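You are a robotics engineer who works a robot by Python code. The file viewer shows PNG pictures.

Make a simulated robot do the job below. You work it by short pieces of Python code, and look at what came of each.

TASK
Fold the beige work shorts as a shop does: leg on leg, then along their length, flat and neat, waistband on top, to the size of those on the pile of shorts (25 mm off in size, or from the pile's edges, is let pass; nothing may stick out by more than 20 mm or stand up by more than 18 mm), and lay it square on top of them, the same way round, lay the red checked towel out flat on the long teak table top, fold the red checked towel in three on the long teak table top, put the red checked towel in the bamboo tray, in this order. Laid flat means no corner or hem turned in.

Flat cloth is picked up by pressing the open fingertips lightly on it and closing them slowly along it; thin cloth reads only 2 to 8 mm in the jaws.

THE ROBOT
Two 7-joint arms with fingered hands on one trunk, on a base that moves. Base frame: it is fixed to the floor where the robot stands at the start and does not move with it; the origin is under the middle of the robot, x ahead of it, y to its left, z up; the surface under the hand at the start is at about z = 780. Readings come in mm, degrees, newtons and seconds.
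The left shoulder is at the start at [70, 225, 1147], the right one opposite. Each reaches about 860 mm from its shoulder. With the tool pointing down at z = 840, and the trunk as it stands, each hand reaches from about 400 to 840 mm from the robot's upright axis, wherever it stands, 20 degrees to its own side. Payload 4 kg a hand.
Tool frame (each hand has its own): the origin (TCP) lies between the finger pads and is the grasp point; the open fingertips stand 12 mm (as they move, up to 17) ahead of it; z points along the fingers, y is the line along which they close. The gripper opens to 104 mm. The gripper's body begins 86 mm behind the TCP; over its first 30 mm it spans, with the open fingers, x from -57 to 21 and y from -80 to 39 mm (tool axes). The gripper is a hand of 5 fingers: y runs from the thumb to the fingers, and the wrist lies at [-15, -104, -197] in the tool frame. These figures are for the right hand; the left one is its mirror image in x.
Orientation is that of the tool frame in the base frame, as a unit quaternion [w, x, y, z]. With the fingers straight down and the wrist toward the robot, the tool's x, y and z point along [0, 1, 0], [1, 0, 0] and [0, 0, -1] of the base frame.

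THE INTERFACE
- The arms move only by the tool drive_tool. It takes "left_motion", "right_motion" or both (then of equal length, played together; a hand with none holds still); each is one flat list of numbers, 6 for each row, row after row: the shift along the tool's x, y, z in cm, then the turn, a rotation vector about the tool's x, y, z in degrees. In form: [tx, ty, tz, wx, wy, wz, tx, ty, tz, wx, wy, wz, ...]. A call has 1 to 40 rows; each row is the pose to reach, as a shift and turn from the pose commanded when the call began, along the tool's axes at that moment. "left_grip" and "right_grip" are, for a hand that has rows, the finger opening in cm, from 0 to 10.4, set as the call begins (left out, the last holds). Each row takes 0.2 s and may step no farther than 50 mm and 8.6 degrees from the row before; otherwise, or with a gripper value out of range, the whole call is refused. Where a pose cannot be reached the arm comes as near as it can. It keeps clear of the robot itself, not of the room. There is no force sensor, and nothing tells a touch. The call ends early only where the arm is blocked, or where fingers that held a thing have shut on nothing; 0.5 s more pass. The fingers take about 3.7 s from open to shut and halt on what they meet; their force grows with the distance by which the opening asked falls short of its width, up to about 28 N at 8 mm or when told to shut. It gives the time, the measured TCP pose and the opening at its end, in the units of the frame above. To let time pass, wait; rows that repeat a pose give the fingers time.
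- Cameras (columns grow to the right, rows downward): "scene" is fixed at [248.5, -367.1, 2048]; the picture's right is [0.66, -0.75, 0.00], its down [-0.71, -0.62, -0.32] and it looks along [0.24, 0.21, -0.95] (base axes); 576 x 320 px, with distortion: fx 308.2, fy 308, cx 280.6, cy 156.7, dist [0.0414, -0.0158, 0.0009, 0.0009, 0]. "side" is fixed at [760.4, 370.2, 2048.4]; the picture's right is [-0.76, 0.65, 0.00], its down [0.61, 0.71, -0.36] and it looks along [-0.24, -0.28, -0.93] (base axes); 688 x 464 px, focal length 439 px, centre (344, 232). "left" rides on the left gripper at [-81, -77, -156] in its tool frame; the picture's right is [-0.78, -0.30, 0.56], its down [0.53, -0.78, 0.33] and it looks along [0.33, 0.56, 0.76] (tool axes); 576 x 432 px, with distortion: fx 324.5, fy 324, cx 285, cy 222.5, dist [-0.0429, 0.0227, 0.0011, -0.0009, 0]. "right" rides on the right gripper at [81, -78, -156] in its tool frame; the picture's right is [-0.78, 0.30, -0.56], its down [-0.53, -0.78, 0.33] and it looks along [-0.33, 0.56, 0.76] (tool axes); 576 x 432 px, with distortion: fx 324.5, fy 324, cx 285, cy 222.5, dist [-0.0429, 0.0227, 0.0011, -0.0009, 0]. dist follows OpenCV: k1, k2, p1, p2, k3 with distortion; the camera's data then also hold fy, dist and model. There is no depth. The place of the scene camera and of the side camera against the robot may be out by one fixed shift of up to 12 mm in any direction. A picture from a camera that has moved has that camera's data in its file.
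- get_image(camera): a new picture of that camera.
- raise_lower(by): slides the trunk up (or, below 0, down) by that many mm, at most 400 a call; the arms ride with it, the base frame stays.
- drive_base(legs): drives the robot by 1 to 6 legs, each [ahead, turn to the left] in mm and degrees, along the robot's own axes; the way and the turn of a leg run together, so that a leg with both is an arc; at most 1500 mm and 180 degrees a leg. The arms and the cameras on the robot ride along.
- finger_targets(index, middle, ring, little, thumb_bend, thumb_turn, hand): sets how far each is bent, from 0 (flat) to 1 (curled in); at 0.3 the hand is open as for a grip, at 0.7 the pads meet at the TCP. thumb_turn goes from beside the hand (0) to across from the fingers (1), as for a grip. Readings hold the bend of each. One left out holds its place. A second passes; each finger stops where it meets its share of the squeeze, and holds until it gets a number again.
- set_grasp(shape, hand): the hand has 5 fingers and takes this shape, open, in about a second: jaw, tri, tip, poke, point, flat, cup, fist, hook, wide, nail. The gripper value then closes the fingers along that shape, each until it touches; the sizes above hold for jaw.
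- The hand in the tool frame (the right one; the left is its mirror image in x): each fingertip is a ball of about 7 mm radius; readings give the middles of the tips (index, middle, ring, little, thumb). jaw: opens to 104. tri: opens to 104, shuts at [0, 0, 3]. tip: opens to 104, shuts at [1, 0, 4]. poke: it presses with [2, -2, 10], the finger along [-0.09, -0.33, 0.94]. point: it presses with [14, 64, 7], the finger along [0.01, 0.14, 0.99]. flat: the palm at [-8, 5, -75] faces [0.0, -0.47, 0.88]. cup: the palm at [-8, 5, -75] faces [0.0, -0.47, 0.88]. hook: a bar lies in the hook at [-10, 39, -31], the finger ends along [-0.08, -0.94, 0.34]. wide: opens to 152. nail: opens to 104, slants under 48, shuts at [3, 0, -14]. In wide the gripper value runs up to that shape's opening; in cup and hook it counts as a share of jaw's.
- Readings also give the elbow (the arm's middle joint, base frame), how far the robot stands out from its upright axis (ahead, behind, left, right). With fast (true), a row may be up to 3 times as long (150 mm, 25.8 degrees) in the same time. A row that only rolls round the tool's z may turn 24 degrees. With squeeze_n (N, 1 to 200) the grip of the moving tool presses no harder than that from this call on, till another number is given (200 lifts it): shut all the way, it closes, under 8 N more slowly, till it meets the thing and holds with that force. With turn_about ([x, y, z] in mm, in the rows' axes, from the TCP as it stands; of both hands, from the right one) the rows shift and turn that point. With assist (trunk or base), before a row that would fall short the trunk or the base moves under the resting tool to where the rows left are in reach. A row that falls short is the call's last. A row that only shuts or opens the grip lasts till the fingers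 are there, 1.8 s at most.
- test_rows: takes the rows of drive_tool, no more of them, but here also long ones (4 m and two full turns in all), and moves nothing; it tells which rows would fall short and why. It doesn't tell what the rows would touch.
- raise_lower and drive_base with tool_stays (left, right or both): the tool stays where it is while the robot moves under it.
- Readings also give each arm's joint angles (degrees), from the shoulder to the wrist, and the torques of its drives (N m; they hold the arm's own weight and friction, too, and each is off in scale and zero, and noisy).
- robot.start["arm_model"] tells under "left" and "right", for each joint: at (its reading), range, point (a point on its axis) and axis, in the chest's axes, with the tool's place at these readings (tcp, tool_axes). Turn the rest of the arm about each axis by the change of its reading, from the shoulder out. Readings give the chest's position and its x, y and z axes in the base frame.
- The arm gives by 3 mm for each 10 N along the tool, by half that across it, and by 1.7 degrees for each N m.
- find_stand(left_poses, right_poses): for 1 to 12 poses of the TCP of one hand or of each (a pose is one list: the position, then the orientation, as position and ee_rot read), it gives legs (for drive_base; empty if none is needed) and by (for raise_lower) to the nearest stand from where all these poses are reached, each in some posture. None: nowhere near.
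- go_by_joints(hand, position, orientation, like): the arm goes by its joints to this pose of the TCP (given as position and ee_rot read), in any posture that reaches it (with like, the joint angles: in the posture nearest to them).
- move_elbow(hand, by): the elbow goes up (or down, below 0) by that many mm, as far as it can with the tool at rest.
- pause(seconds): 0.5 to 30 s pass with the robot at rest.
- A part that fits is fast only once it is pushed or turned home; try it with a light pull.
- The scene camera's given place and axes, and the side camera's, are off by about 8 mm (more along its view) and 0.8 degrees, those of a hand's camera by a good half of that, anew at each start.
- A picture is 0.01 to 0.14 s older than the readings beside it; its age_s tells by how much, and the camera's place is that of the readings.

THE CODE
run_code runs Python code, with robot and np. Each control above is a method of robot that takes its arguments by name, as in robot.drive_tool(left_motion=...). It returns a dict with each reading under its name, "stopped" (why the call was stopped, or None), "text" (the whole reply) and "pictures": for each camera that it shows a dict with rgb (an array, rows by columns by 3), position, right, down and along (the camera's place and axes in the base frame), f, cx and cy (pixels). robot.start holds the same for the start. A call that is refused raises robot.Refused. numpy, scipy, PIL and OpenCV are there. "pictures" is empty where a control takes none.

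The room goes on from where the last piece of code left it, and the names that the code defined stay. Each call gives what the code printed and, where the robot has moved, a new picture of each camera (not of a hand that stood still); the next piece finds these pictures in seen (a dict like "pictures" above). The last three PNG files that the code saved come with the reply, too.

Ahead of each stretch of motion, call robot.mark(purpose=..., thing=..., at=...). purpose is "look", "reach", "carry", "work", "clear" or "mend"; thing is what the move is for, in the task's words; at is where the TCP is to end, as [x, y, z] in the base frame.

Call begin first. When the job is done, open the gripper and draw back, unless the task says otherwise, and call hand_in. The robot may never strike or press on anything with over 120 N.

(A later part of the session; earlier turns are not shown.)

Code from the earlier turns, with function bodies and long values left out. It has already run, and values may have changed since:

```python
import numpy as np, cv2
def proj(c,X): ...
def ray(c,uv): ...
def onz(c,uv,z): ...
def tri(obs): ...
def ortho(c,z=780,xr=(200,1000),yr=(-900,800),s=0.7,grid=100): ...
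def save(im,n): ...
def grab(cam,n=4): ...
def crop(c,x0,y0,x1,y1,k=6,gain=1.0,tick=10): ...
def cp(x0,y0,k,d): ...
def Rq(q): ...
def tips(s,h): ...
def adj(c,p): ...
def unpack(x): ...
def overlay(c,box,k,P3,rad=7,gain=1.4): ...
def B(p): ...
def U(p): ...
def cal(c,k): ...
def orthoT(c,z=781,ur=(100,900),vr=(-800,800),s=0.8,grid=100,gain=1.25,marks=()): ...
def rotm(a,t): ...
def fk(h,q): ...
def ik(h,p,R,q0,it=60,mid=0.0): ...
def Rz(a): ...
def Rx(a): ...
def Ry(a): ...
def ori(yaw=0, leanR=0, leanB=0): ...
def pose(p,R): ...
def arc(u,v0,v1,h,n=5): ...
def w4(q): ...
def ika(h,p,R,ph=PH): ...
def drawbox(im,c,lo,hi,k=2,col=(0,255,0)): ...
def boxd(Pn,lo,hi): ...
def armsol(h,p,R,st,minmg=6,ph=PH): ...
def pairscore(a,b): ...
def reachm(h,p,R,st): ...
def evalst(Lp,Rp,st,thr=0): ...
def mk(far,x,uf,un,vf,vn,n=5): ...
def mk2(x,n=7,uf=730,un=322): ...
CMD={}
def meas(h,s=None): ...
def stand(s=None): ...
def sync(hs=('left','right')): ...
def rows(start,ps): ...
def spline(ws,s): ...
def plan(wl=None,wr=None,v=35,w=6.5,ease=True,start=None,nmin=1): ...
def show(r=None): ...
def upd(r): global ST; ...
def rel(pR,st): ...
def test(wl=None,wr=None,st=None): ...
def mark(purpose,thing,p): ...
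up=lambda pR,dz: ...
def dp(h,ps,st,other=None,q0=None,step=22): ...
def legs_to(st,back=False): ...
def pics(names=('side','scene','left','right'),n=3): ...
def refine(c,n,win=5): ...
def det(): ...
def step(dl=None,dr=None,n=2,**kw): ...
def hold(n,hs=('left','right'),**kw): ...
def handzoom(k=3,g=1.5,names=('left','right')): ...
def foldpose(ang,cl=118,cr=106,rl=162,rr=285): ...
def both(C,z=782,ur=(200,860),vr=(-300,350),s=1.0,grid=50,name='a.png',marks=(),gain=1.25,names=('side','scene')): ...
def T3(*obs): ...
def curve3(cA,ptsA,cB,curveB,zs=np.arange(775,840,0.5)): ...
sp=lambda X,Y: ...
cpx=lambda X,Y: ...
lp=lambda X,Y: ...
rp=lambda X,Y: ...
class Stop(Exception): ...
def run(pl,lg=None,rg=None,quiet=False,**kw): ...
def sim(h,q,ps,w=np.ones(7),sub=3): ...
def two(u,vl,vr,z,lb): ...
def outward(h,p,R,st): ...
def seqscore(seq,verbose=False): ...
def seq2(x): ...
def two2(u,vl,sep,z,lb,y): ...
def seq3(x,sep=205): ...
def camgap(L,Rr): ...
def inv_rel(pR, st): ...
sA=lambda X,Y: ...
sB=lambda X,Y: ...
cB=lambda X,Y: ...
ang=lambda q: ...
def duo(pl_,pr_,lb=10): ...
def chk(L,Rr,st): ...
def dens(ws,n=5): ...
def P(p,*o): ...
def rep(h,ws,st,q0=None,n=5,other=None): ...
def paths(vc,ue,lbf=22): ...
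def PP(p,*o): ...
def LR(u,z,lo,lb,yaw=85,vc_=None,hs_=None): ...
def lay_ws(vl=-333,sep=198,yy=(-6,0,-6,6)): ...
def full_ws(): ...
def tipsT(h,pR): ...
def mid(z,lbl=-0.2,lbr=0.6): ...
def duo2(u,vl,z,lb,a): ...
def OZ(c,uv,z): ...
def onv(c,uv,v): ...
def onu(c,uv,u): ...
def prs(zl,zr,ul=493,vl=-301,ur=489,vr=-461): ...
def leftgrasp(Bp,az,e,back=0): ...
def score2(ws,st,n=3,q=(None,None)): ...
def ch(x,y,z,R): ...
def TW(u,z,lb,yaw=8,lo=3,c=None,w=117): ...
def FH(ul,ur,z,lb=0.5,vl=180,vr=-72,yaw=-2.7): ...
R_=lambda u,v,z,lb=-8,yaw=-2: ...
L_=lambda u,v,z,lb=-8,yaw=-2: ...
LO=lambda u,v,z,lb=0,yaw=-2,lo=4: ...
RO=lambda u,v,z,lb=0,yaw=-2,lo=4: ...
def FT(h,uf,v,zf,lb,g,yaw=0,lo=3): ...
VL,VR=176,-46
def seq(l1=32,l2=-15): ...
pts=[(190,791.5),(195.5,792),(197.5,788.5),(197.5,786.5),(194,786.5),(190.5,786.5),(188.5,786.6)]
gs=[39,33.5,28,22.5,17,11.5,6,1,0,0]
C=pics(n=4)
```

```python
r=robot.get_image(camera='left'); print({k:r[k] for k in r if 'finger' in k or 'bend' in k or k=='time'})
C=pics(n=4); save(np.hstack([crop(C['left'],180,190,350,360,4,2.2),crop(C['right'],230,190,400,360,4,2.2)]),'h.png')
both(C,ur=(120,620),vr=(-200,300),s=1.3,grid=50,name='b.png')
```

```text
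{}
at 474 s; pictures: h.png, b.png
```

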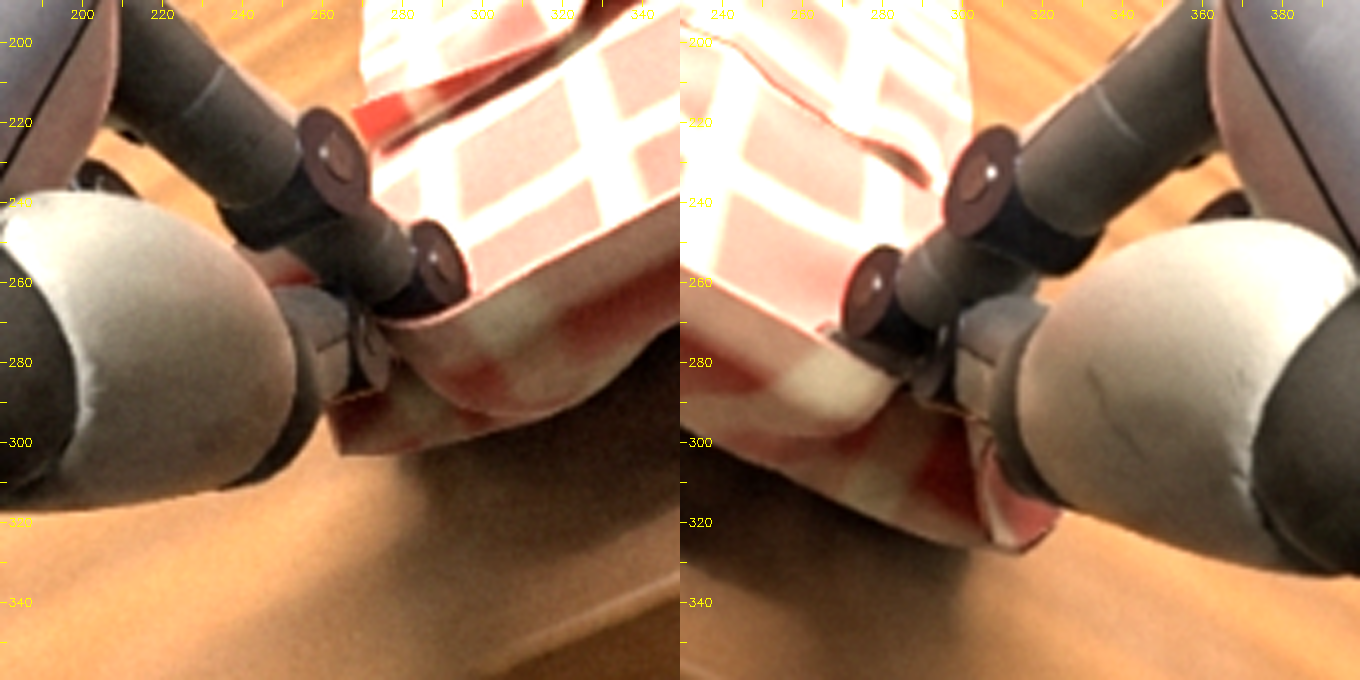

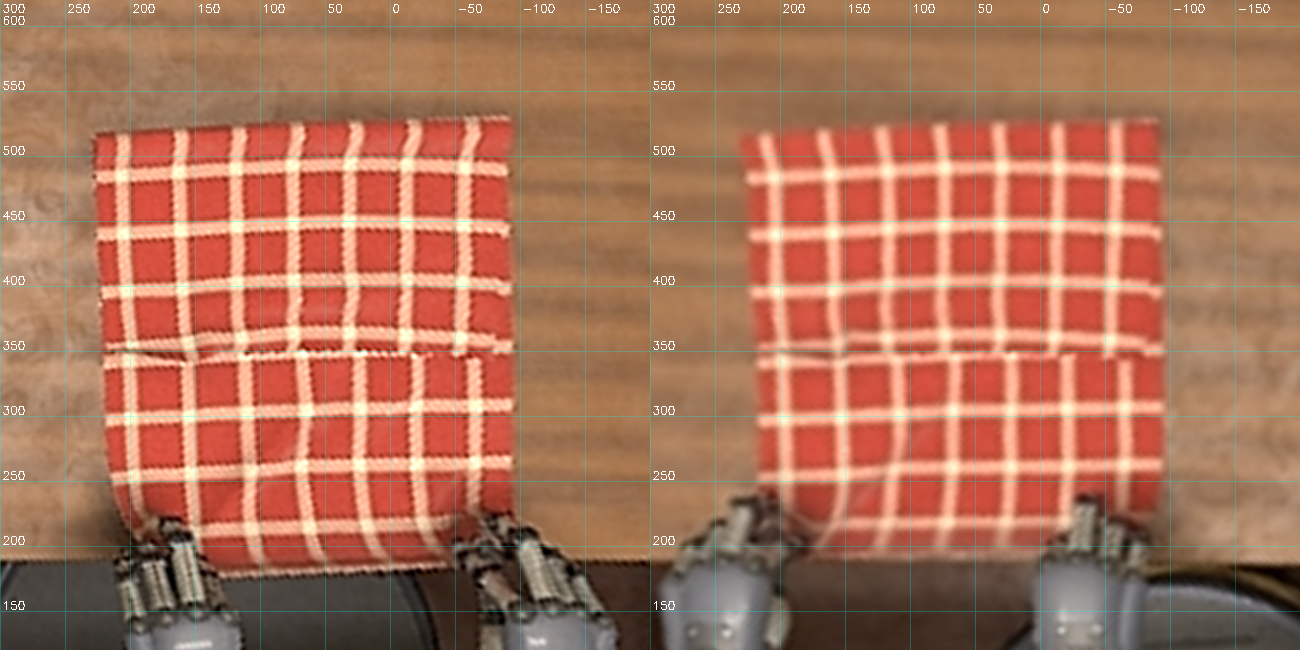

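```python
ptsL=[(262,178,875,16),(338,182,912,4),(412,185,890,-6),(460,187,852,-12),(482,188,826,-15)]
ptsR=[(268,-42,877,16),(348,-38,917,4),(426,-35,893,-6),(476,-33,853,-12),(500,-31,826,-15)]
WL=[LO(u,v,z,lb,1+0.4*i,3) for i,(u,v,z,lb) in enumerate(ptsL)]; WR=[RO(u,v,z,lb,1+0.4*i,3) for i,(u,v,z,lb) in enumerate(ptsR)]
print([round(np.linalg.norm(a[0]-b[0])) for a,b in zip(WL,WR)],round(np.linalg.norm(CMD['left'][0]-CMD['right'][0])))
t=test(WL,WR); assert 'short' not in t
run(plan(WL,WR,v=27))
det()
C=pics(); save(np.hstack([C['left']['rgb'],C['right']['rgb']]),'a.png'); both(C,ur=(200,620),vr=(-200,300),s=1.3,grid=50,name='b.png')
```

```text
[220, 220, 220, 221, 220] 222
every row is in reach
left fingertips at the last pose, as now bent (base frame): [[511.0, 65.0, 824.0], [535.0, 78.0, 817.0], [522.0, 97.0, 825.0], [532.0, 112.0, 834.0], [523.0, 78.0, 826.0]]
right fingertips at the last pose, as now bent (base frame): [[481.0, -138.0, 823.0], [498.0, -159.0, 816.0], [477.0, -172.0, 825.0], [483.0, -189.0, 833.0], [489.0, -152.0, 824.0]]
t 477.5 stopped None stand [-151.   -22.9    4.2 1244.9]
  left [481.6 184.8 826.2] err [-0.4 -3.2  0.2] 0.2 gap 0.0 elbow [ 187.  355. 1166.] q [  76.   26. -104.   63.   72.  -49.   46.]
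  right [499.2 -27.8 825.9] err [-0.8  3.2 -0.1] 0.4 gap 0.0 elbow [ 214. -260. 1069.] q [ 56.  10. -62.  56.  39. -68.  44.]
   left [[-7.6, -0.3, 3.4], [11.1, 21.8, 3.5], [27.5, 3.6, -0.9], [7.5, 9.5, -2.4]] [18.58, 2.94, 7.81, -0.98, -1.01, -0.27, -0.14]
   right [[7.2, 0.9, 3.0], [-11.4, 22.7, 3.9], [-25.7, 1.7, -2.1], [-6.3, 11.1, -1.9]] [14.7, 2.99, 4.63, 4.09, -1.13, -0.08, -0.15]
at 478 s; pictures: scene, right, left, side, a.png, b.png
```

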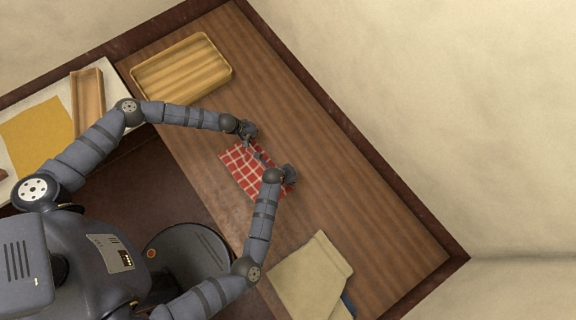

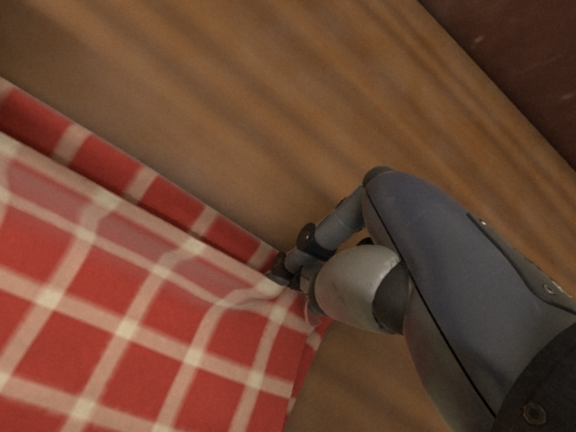

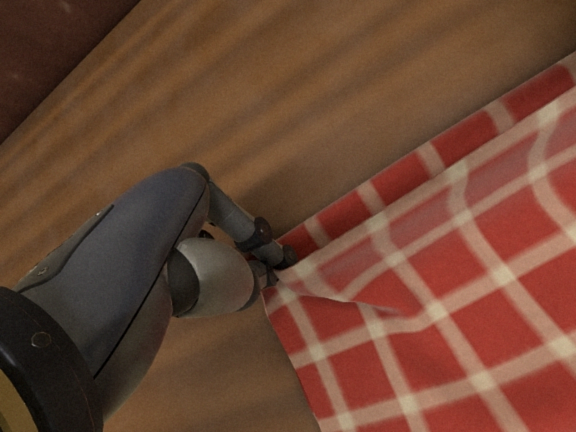

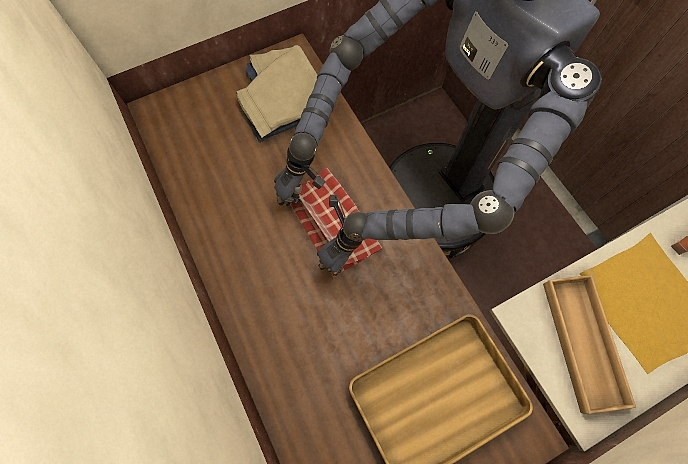

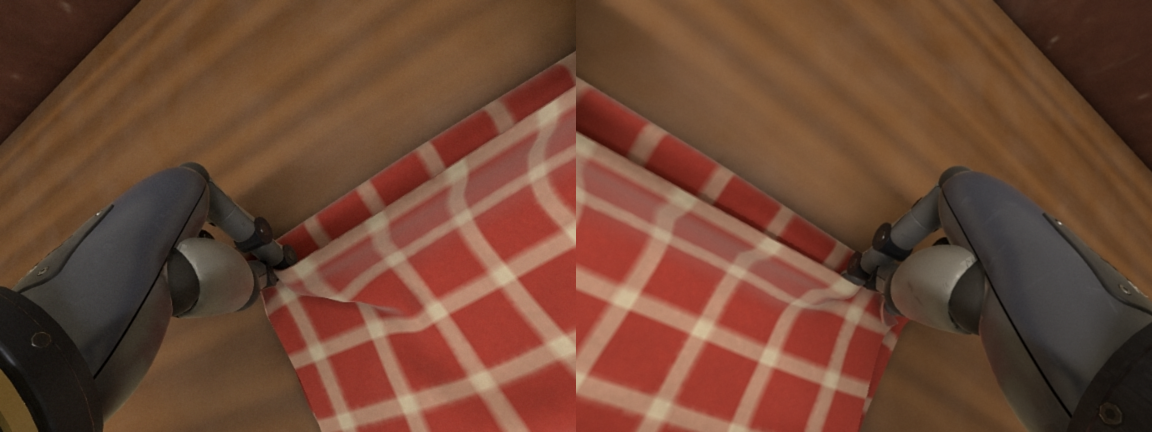

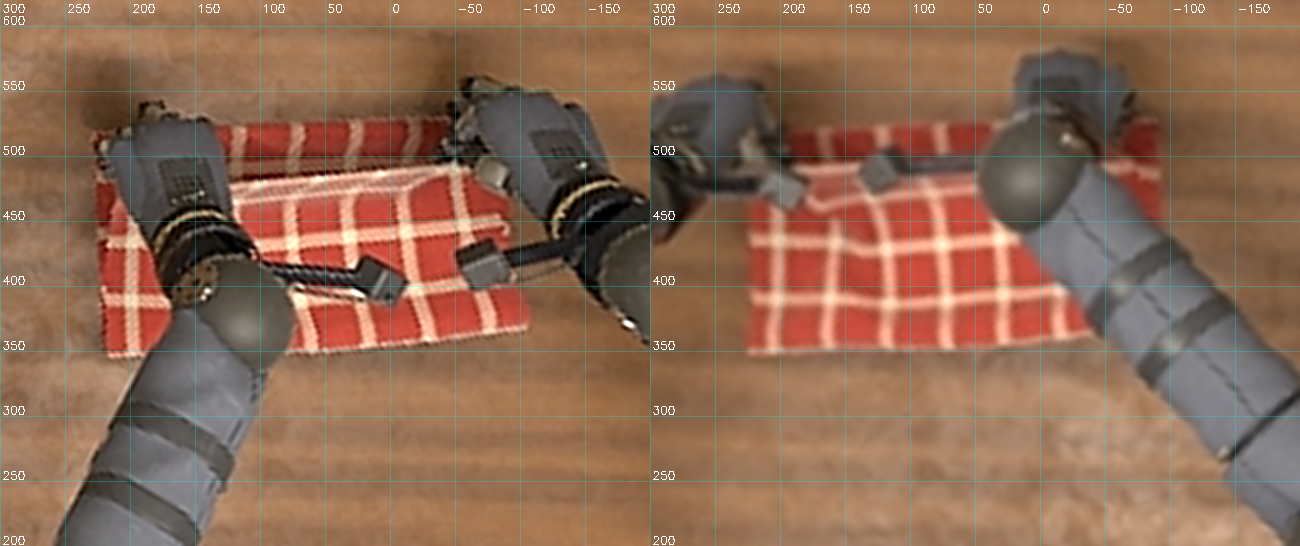

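```python
WL=[LO(494,185,818,-17,2.5,3),LO(503,185,807,-19,2.5,3)]; WR=[RO(510,-28,818,-17,2.5,3),RO(518,-28,807,-19,2.5,3)]
WL2=[LO(u,185,z,-19,2.5,3) for u,z in zip(np.linspace(505,522,7),np.linspace(807,809,7))]; WR2=[RO(u,-28,z,-19,2.5,3) for u,z in zip(np.linspace(520,536,7),np.linspace(807,809,7))]
t=test(WL+WL2,WR+WR2); assert 'short' not in t
run(plan(WL,WR,v=10))
mark('clear','red checked towel',(522,185,809))
run({'left':WL2,'right':WR2},lg=30,rg=30)
det()
C=handzoom(g=1.4); C=pics(); both(C,ur=(200,620),vr=(-200,300),s=1.3,grid=50,name='b.png')
```

```text
every row is in reach
left fingertips at the last pose, as now bent (base frame): [[548.0, 53.0, 807.0], [572.0, 66.0, 799.0], [560.0, 85.0, 808.0], [571.0, 100.0, 816.0], [562.0, 65.0, 808.0]]
right fingertips at the last pose, as now bent (base frame): [[516.0, -144.0, 806.0], [534.0, -164.0, 798.0], [513.0, -176.0, 808.0], [519.0, -194.0, 815.0], [526.0, -158.0, 807.0]]
t 479.1 stopped None stand [-151.2  -23.2    4.2 1244.9]
  left [503.3 182.7 806.6] err [ 0.3 -2.3 -0.4] 0.2 gap 0.0 elbow [ 200.  309. 1145.] q [  73.   18. -100.   45.   80.  -51.   32.]
  right [517.9 -26.2 807.2] err [-0.1  1.8  0.2] 0.2 gap 0.0 elbow [ 223. -218. 1085.] q [ 59.   2. -60.  38.  43. -64.  35.]
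t 481.1 stopped None stand [-151.3  -23.     4.2 1245. ]
  left [521.9 184.4 808.5] err [-0.1 -0.6 -0.5] 0.3 gap 30.4 elbow [ 207.  282. 1140.] q [ 72.  13. -98.  35.  83. -51.  25.]
  right [536.1 -28.  808.5] err [ 0.1 -0.  -0.5] 0.3 gap 29.0 elbow [ 232. -190. 1109.] q [ 64.  -2. -64.  24.  50. -59.  29.]
   left [[-5.8, 22.2, 4.0], [10.9, 22.3, 4.7], [28.7, 21.8, -0.5], [0.6, -22.8, 3.5]] [20.46, -0.1, 6.35, 0.88, -0.19, 0.38, 0.0]
   right [[6.8, 21.6, 4.9], [-10.8, 21.6, 3.8], [-26.4, 23.5, -0.4], [0.1, -23.1, 2.7]] [15.25, -1.77, 3.14, 5.7, -0.23, 0.47, 0.07]
at 481 s; pictures: scene, right, left, side, h.png, b.png
```

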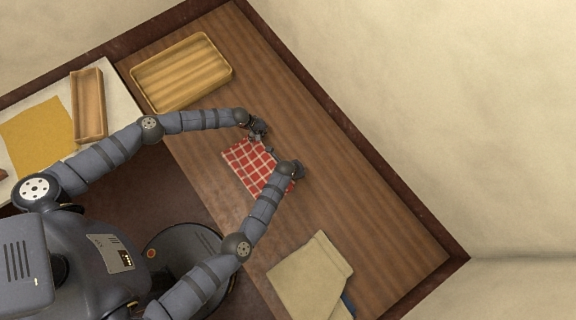

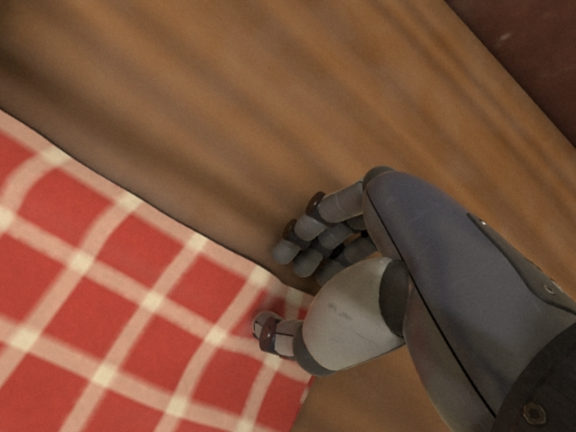

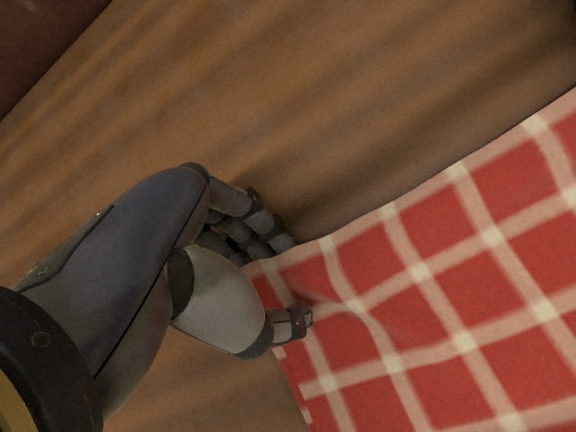

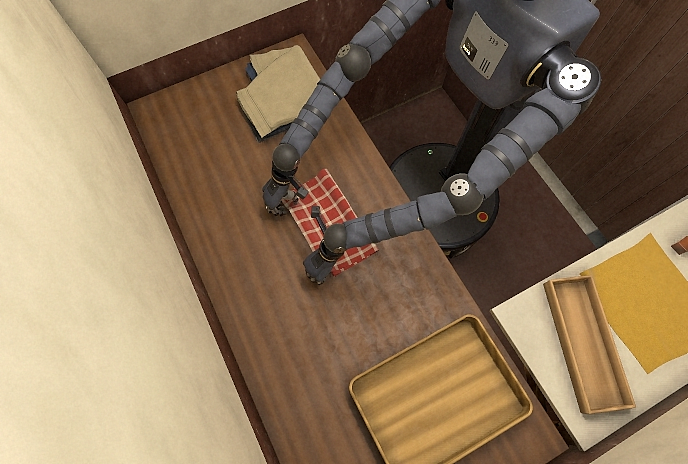

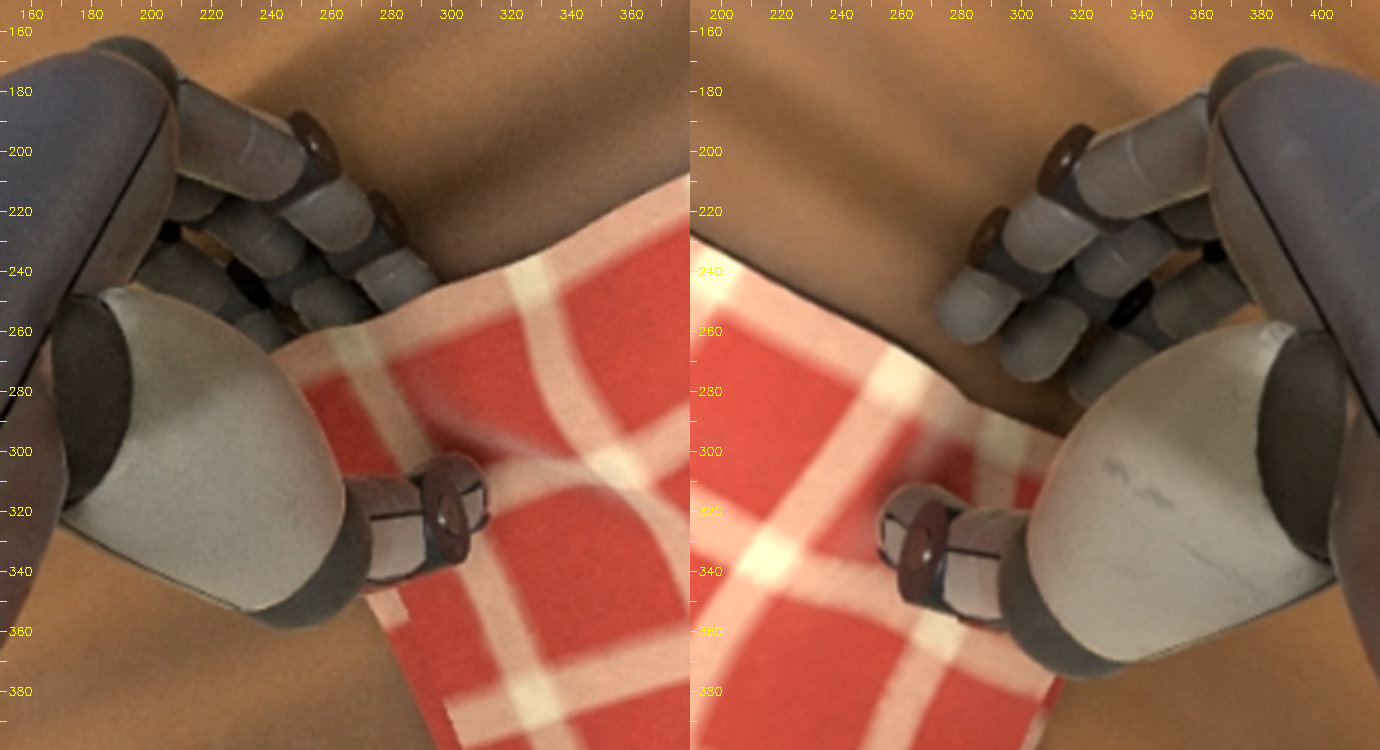

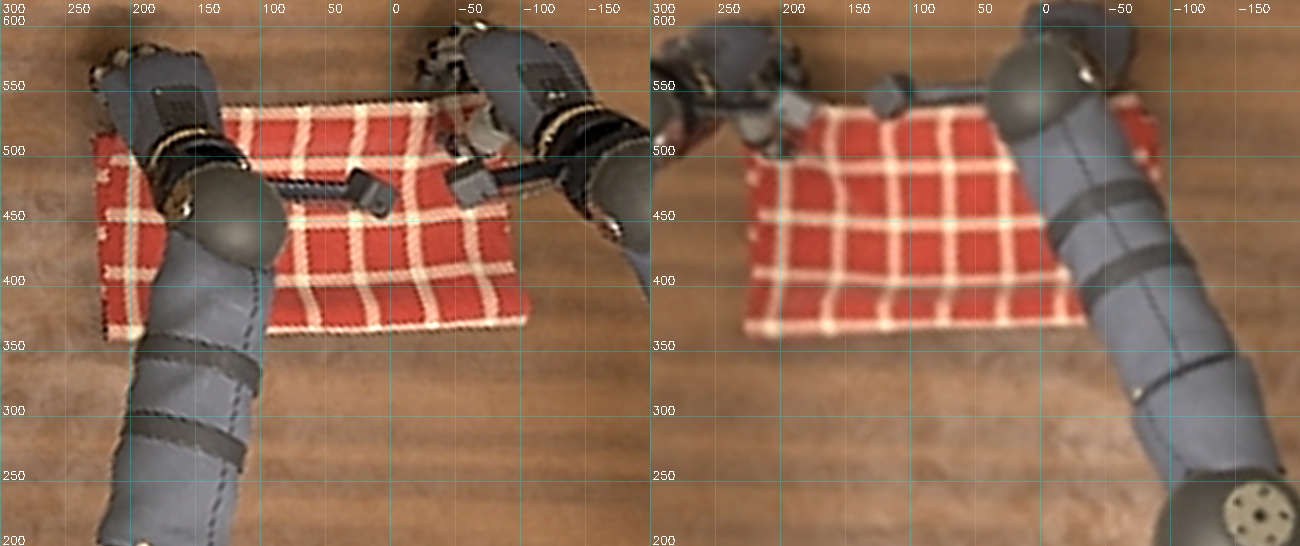

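```python
mark('reach','red checked towel',(372,180,850))
WL=[LO(524,185,810,-18,2.5,3)]*1+[LO(524,185,822,-15,2.5,3),LO(505,184,850,-10,2.5,3),LO(440,182,864,-4,2.5,3),LO(372,180,852,0,2.5,3)]
WR=[RO(537,-28,810,-18,2.5,3)]*1+[RO(535,-28,822,-15,2.5,3),RO(515,-30,850,-10,2.5,3),RO(450,-36,864,-4,2.5,3),RO(381,-42,852,0,2.5,3)]
t=test(WL,WR); assert 'short' not in t
pl=plan(WL[1:],WR[1:],v=30,start={'left':WL[0],'right':WR[0]})
run({'left':[WL[0]]*3+pl['left'],'right':[WR[0]]*3+pl['right']},lg=56,rg=56)
C=pics(); save(np.hstack([C['left']['rgb'],C['right']['rgb']]),'a.png'); both(C,ur=(280,620),vr=(-200,300),s=1.3,grid=50,name='b.png')
```

```text
every row is in reach
left fingertips at the last pose, as now bent (base frame): [[424.0, 79.0, 849.0], [427.0, 95.0, 848.0], [431.0, 112.0, 851.0], [436.0, 127.0, 862.0], [381.0, 93.0, 850.0]]
right fingertips at the last pose, as now bent (base frame): [[384.0, -126.0, 848.0], [381.0, -143.0, 847.0], [379.0, -159.0, 850.0], [377.0, -175.0, 861.0], [339.0, -124.0, 848.0]]
t 483.8 stopped None stand [-151.1  -23.2    4.2 1245. ]
  left [372.2 179.5 852.3] err [ 0.2 -0.5  0.3] 0.2 gap 54.4 elbow [ 124.  442. 1179.] q [  76.   45. -109.  107.   30.  -55.   88.]
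  right [381.  -41.9 851.1] err [-0.   0.1 -0.9] 0.3 gap 55.2 elbow [ 170. -364. 1046.] q [ 48.  28. -74. 103.  19. -78.  74.]
at 484 s; pictures: scene, right, left, side, a.png, b.png
```

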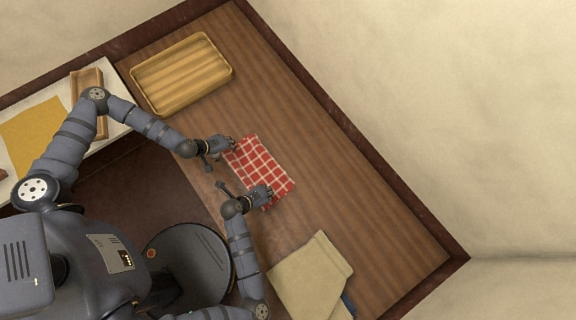

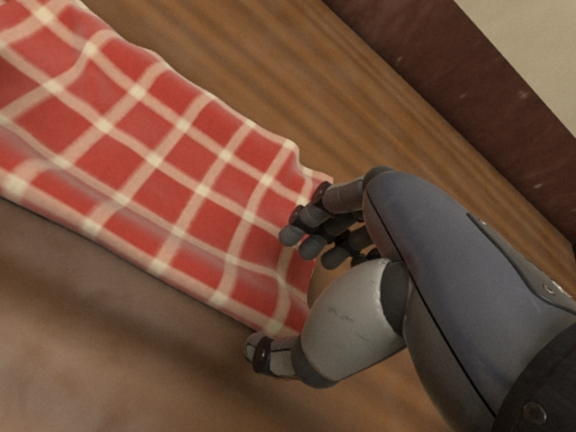

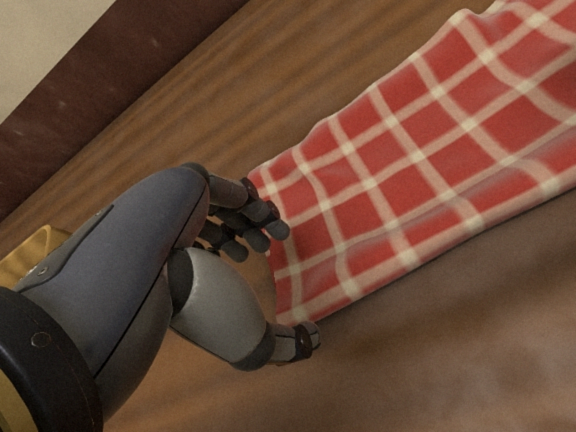

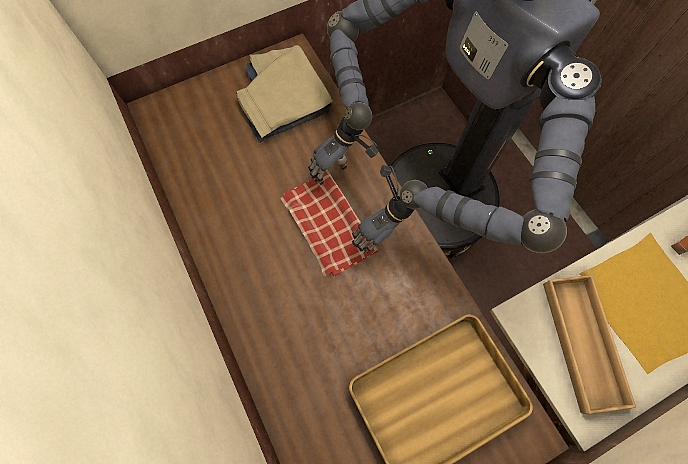

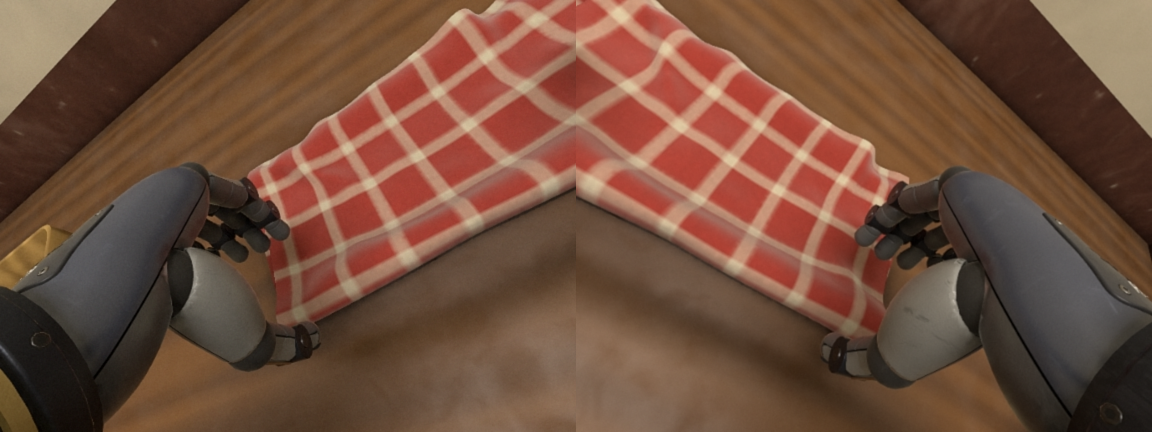

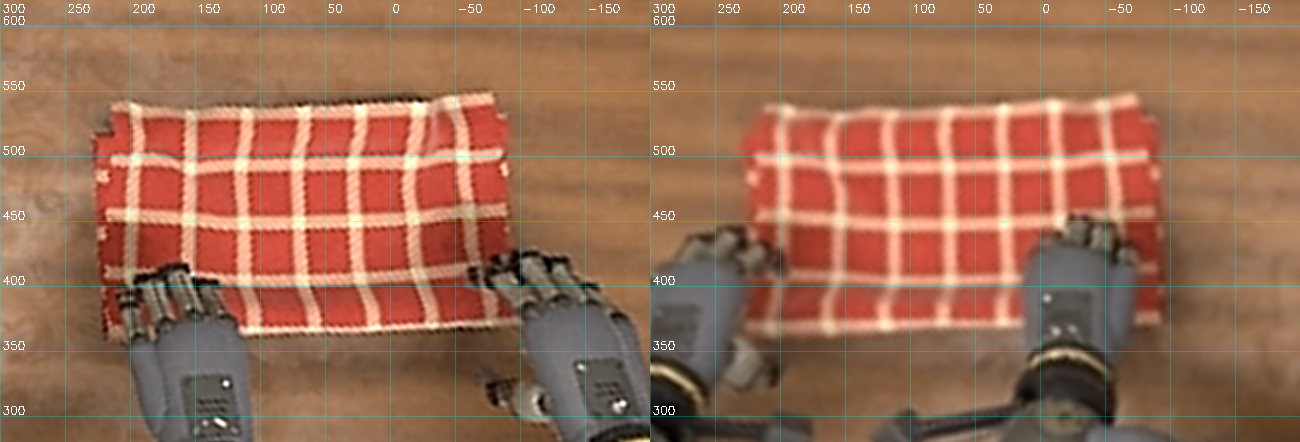

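```python
C=pics(n=5)
both(C,z=786,ur=(330,580),vr=(-130,250),s=1.8,grid=25,name='a.png',names=('left','right'),gain=1.15)
save(np.hstack([crop(C['left'],330,20,576,320,3,1.2),crop(C['right'],0,20,246,320,3,1.2)]),'b.png')
```

```text
at 484 s; pictures: a.png, b.png
```

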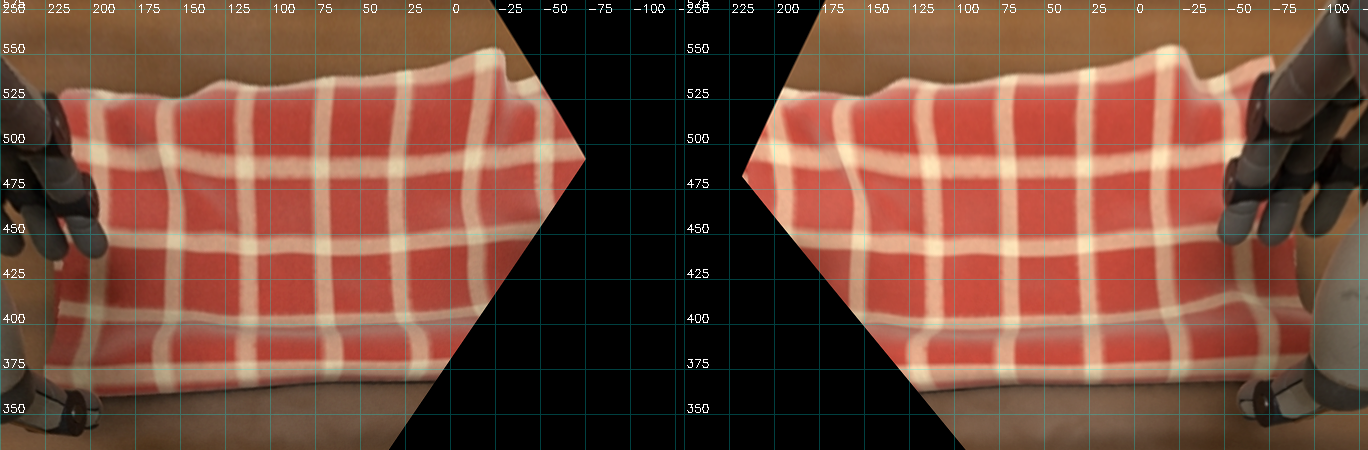

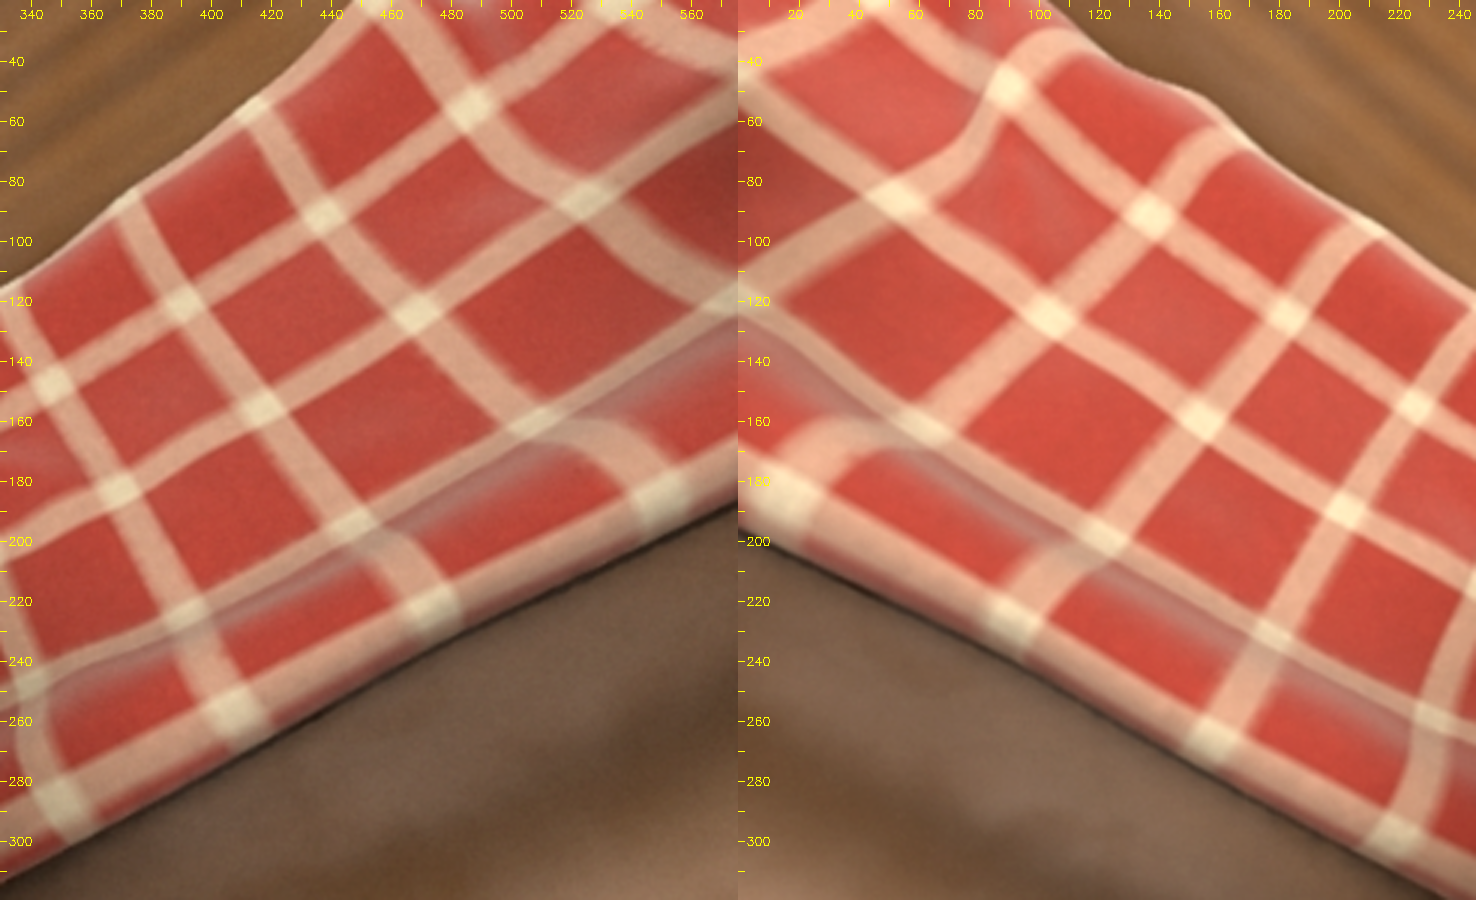

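```python
mark('work','red checked towel',(340,180,800))
def FY(h,uf,v,zf,lb,g=55): return FT(h,uf,v,zf,lb,g,yaw=2.5)
WL=[FY('left',396,178,812,-2),FY('left',393,178,796.5,-2)]; WR=[FY('right',404,-44,812,-2),FY('right',401,-44,796.5,-2)]
p1=plan(WL,WR,v=18)
p2=plan([FY('left',370,177,795,-2)],[FY('right',385,-45,795,-2)],v=7,start={'left':WL[-1],'right':WR[-1]})
run({h:p1[h]+p2[h] for h in p1})
C=pics(); save(np.hstack([C['left']['rgb'],C['right']['rgb']]),'a.png'); both(C,ur=(280,620),vr=(-200,300),s=1.3,grid=50,name='b.png')
```

```text
t 486.1 stopped None stand [-151.2  -23.2    4.2 1244.3]
  left [336.  175.4 801. ] err [ 0.3 -0.4  0.7] 0.3 gap 54.4 elbow [ 117.  440. 1150.] q [  69.   44. -110.  107.   24.  -54.   92.]
  right [351.4 -46.7 799.2] err [ 0.7  0.1 -0.9] 0.4 gap 55.4 elbow [ 150. -368. 1027.] q [ 42.  29. -76. 102.  14. -74.  77.]
at 486 s; pictures: scene, right, left, side, a.png, b.png
```

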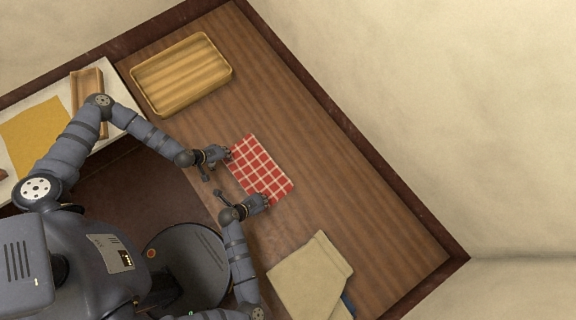

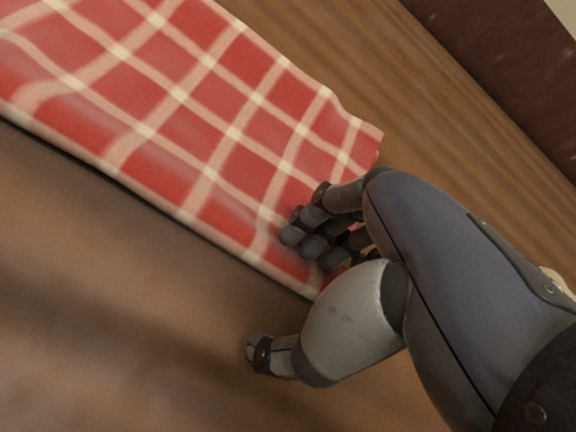

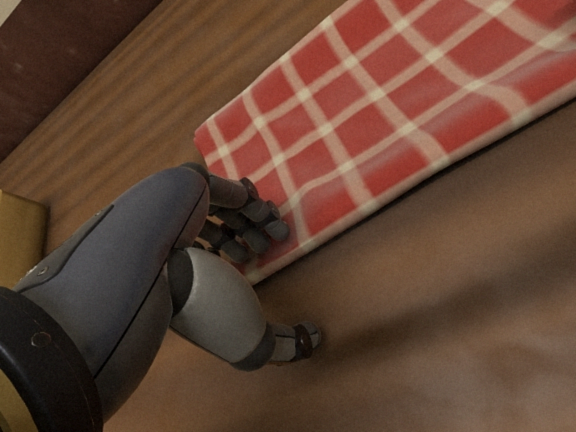

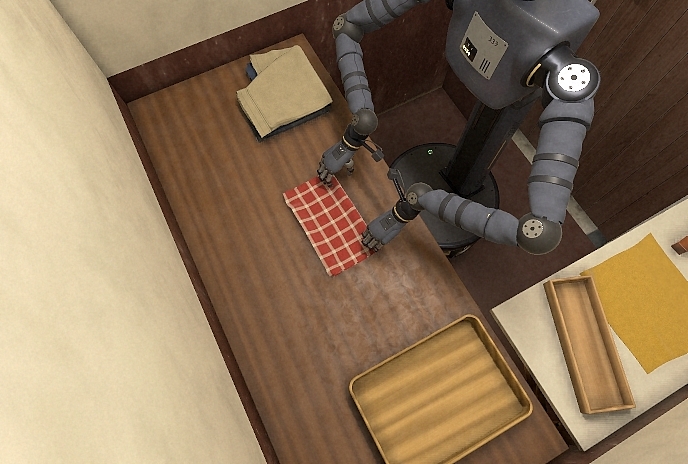

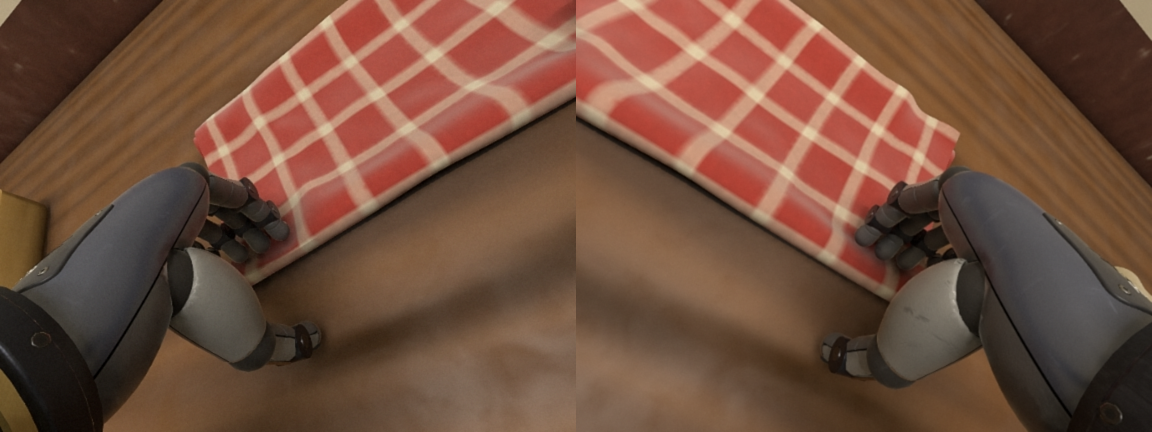

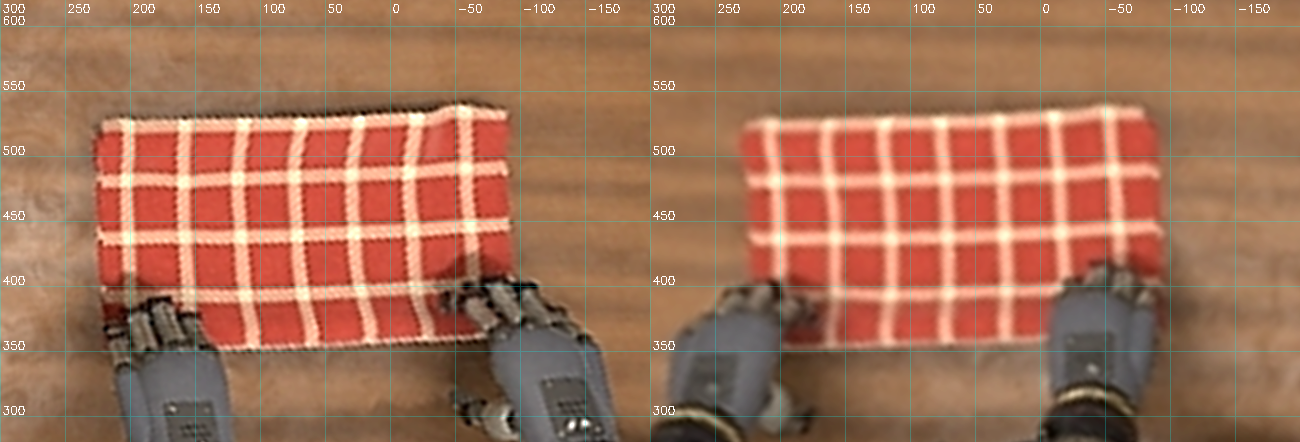

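```python
mark('clear','red checked towel',(352,170,835))
run(plan([FT('left',372,174,815,-2,46,2),FT('left',378,170,832,-2,46,2)],[FT('right',385,-43,815,-2,46,2),FT('right',385,-40,832,-2,46,2)],v=16),lg=46,rg=46)
upd(robot.pause(seconds=1.5))
C=pics(n=5)
both(C,ur=(280,620),vr=(-200,300),s=1.3,grid=50,name='b.png')
both(C,z=835,ur=(180,700),vr=(450,850),s=1.5,grid=25,name='a.png')
save(crop(C['side'],340,300,550,464,6,1.2),'c.png')
```

```text
t 487.5 stopped None stand [-151.3  -23.     4.2 1244. ]
  left [347.9 168.9 837.2] err [-0.3 -0.4  0.1] 0.2 gap 45.6 elbow [ 124.  440. 1171.] q [  75.   44. -110.  109.   30.  -56.   89.]
  right [355.4 -41.  836.6] err [ 0.2  0.3 -0.4] 0.4 gap 44.9 elbow [ 160. -366. 1036.] q [ 45.  28. -74. 105.  17. -80.  76.]
at 489 s; pictures: scene, right, left, side, b.png, a.png, c.png
```

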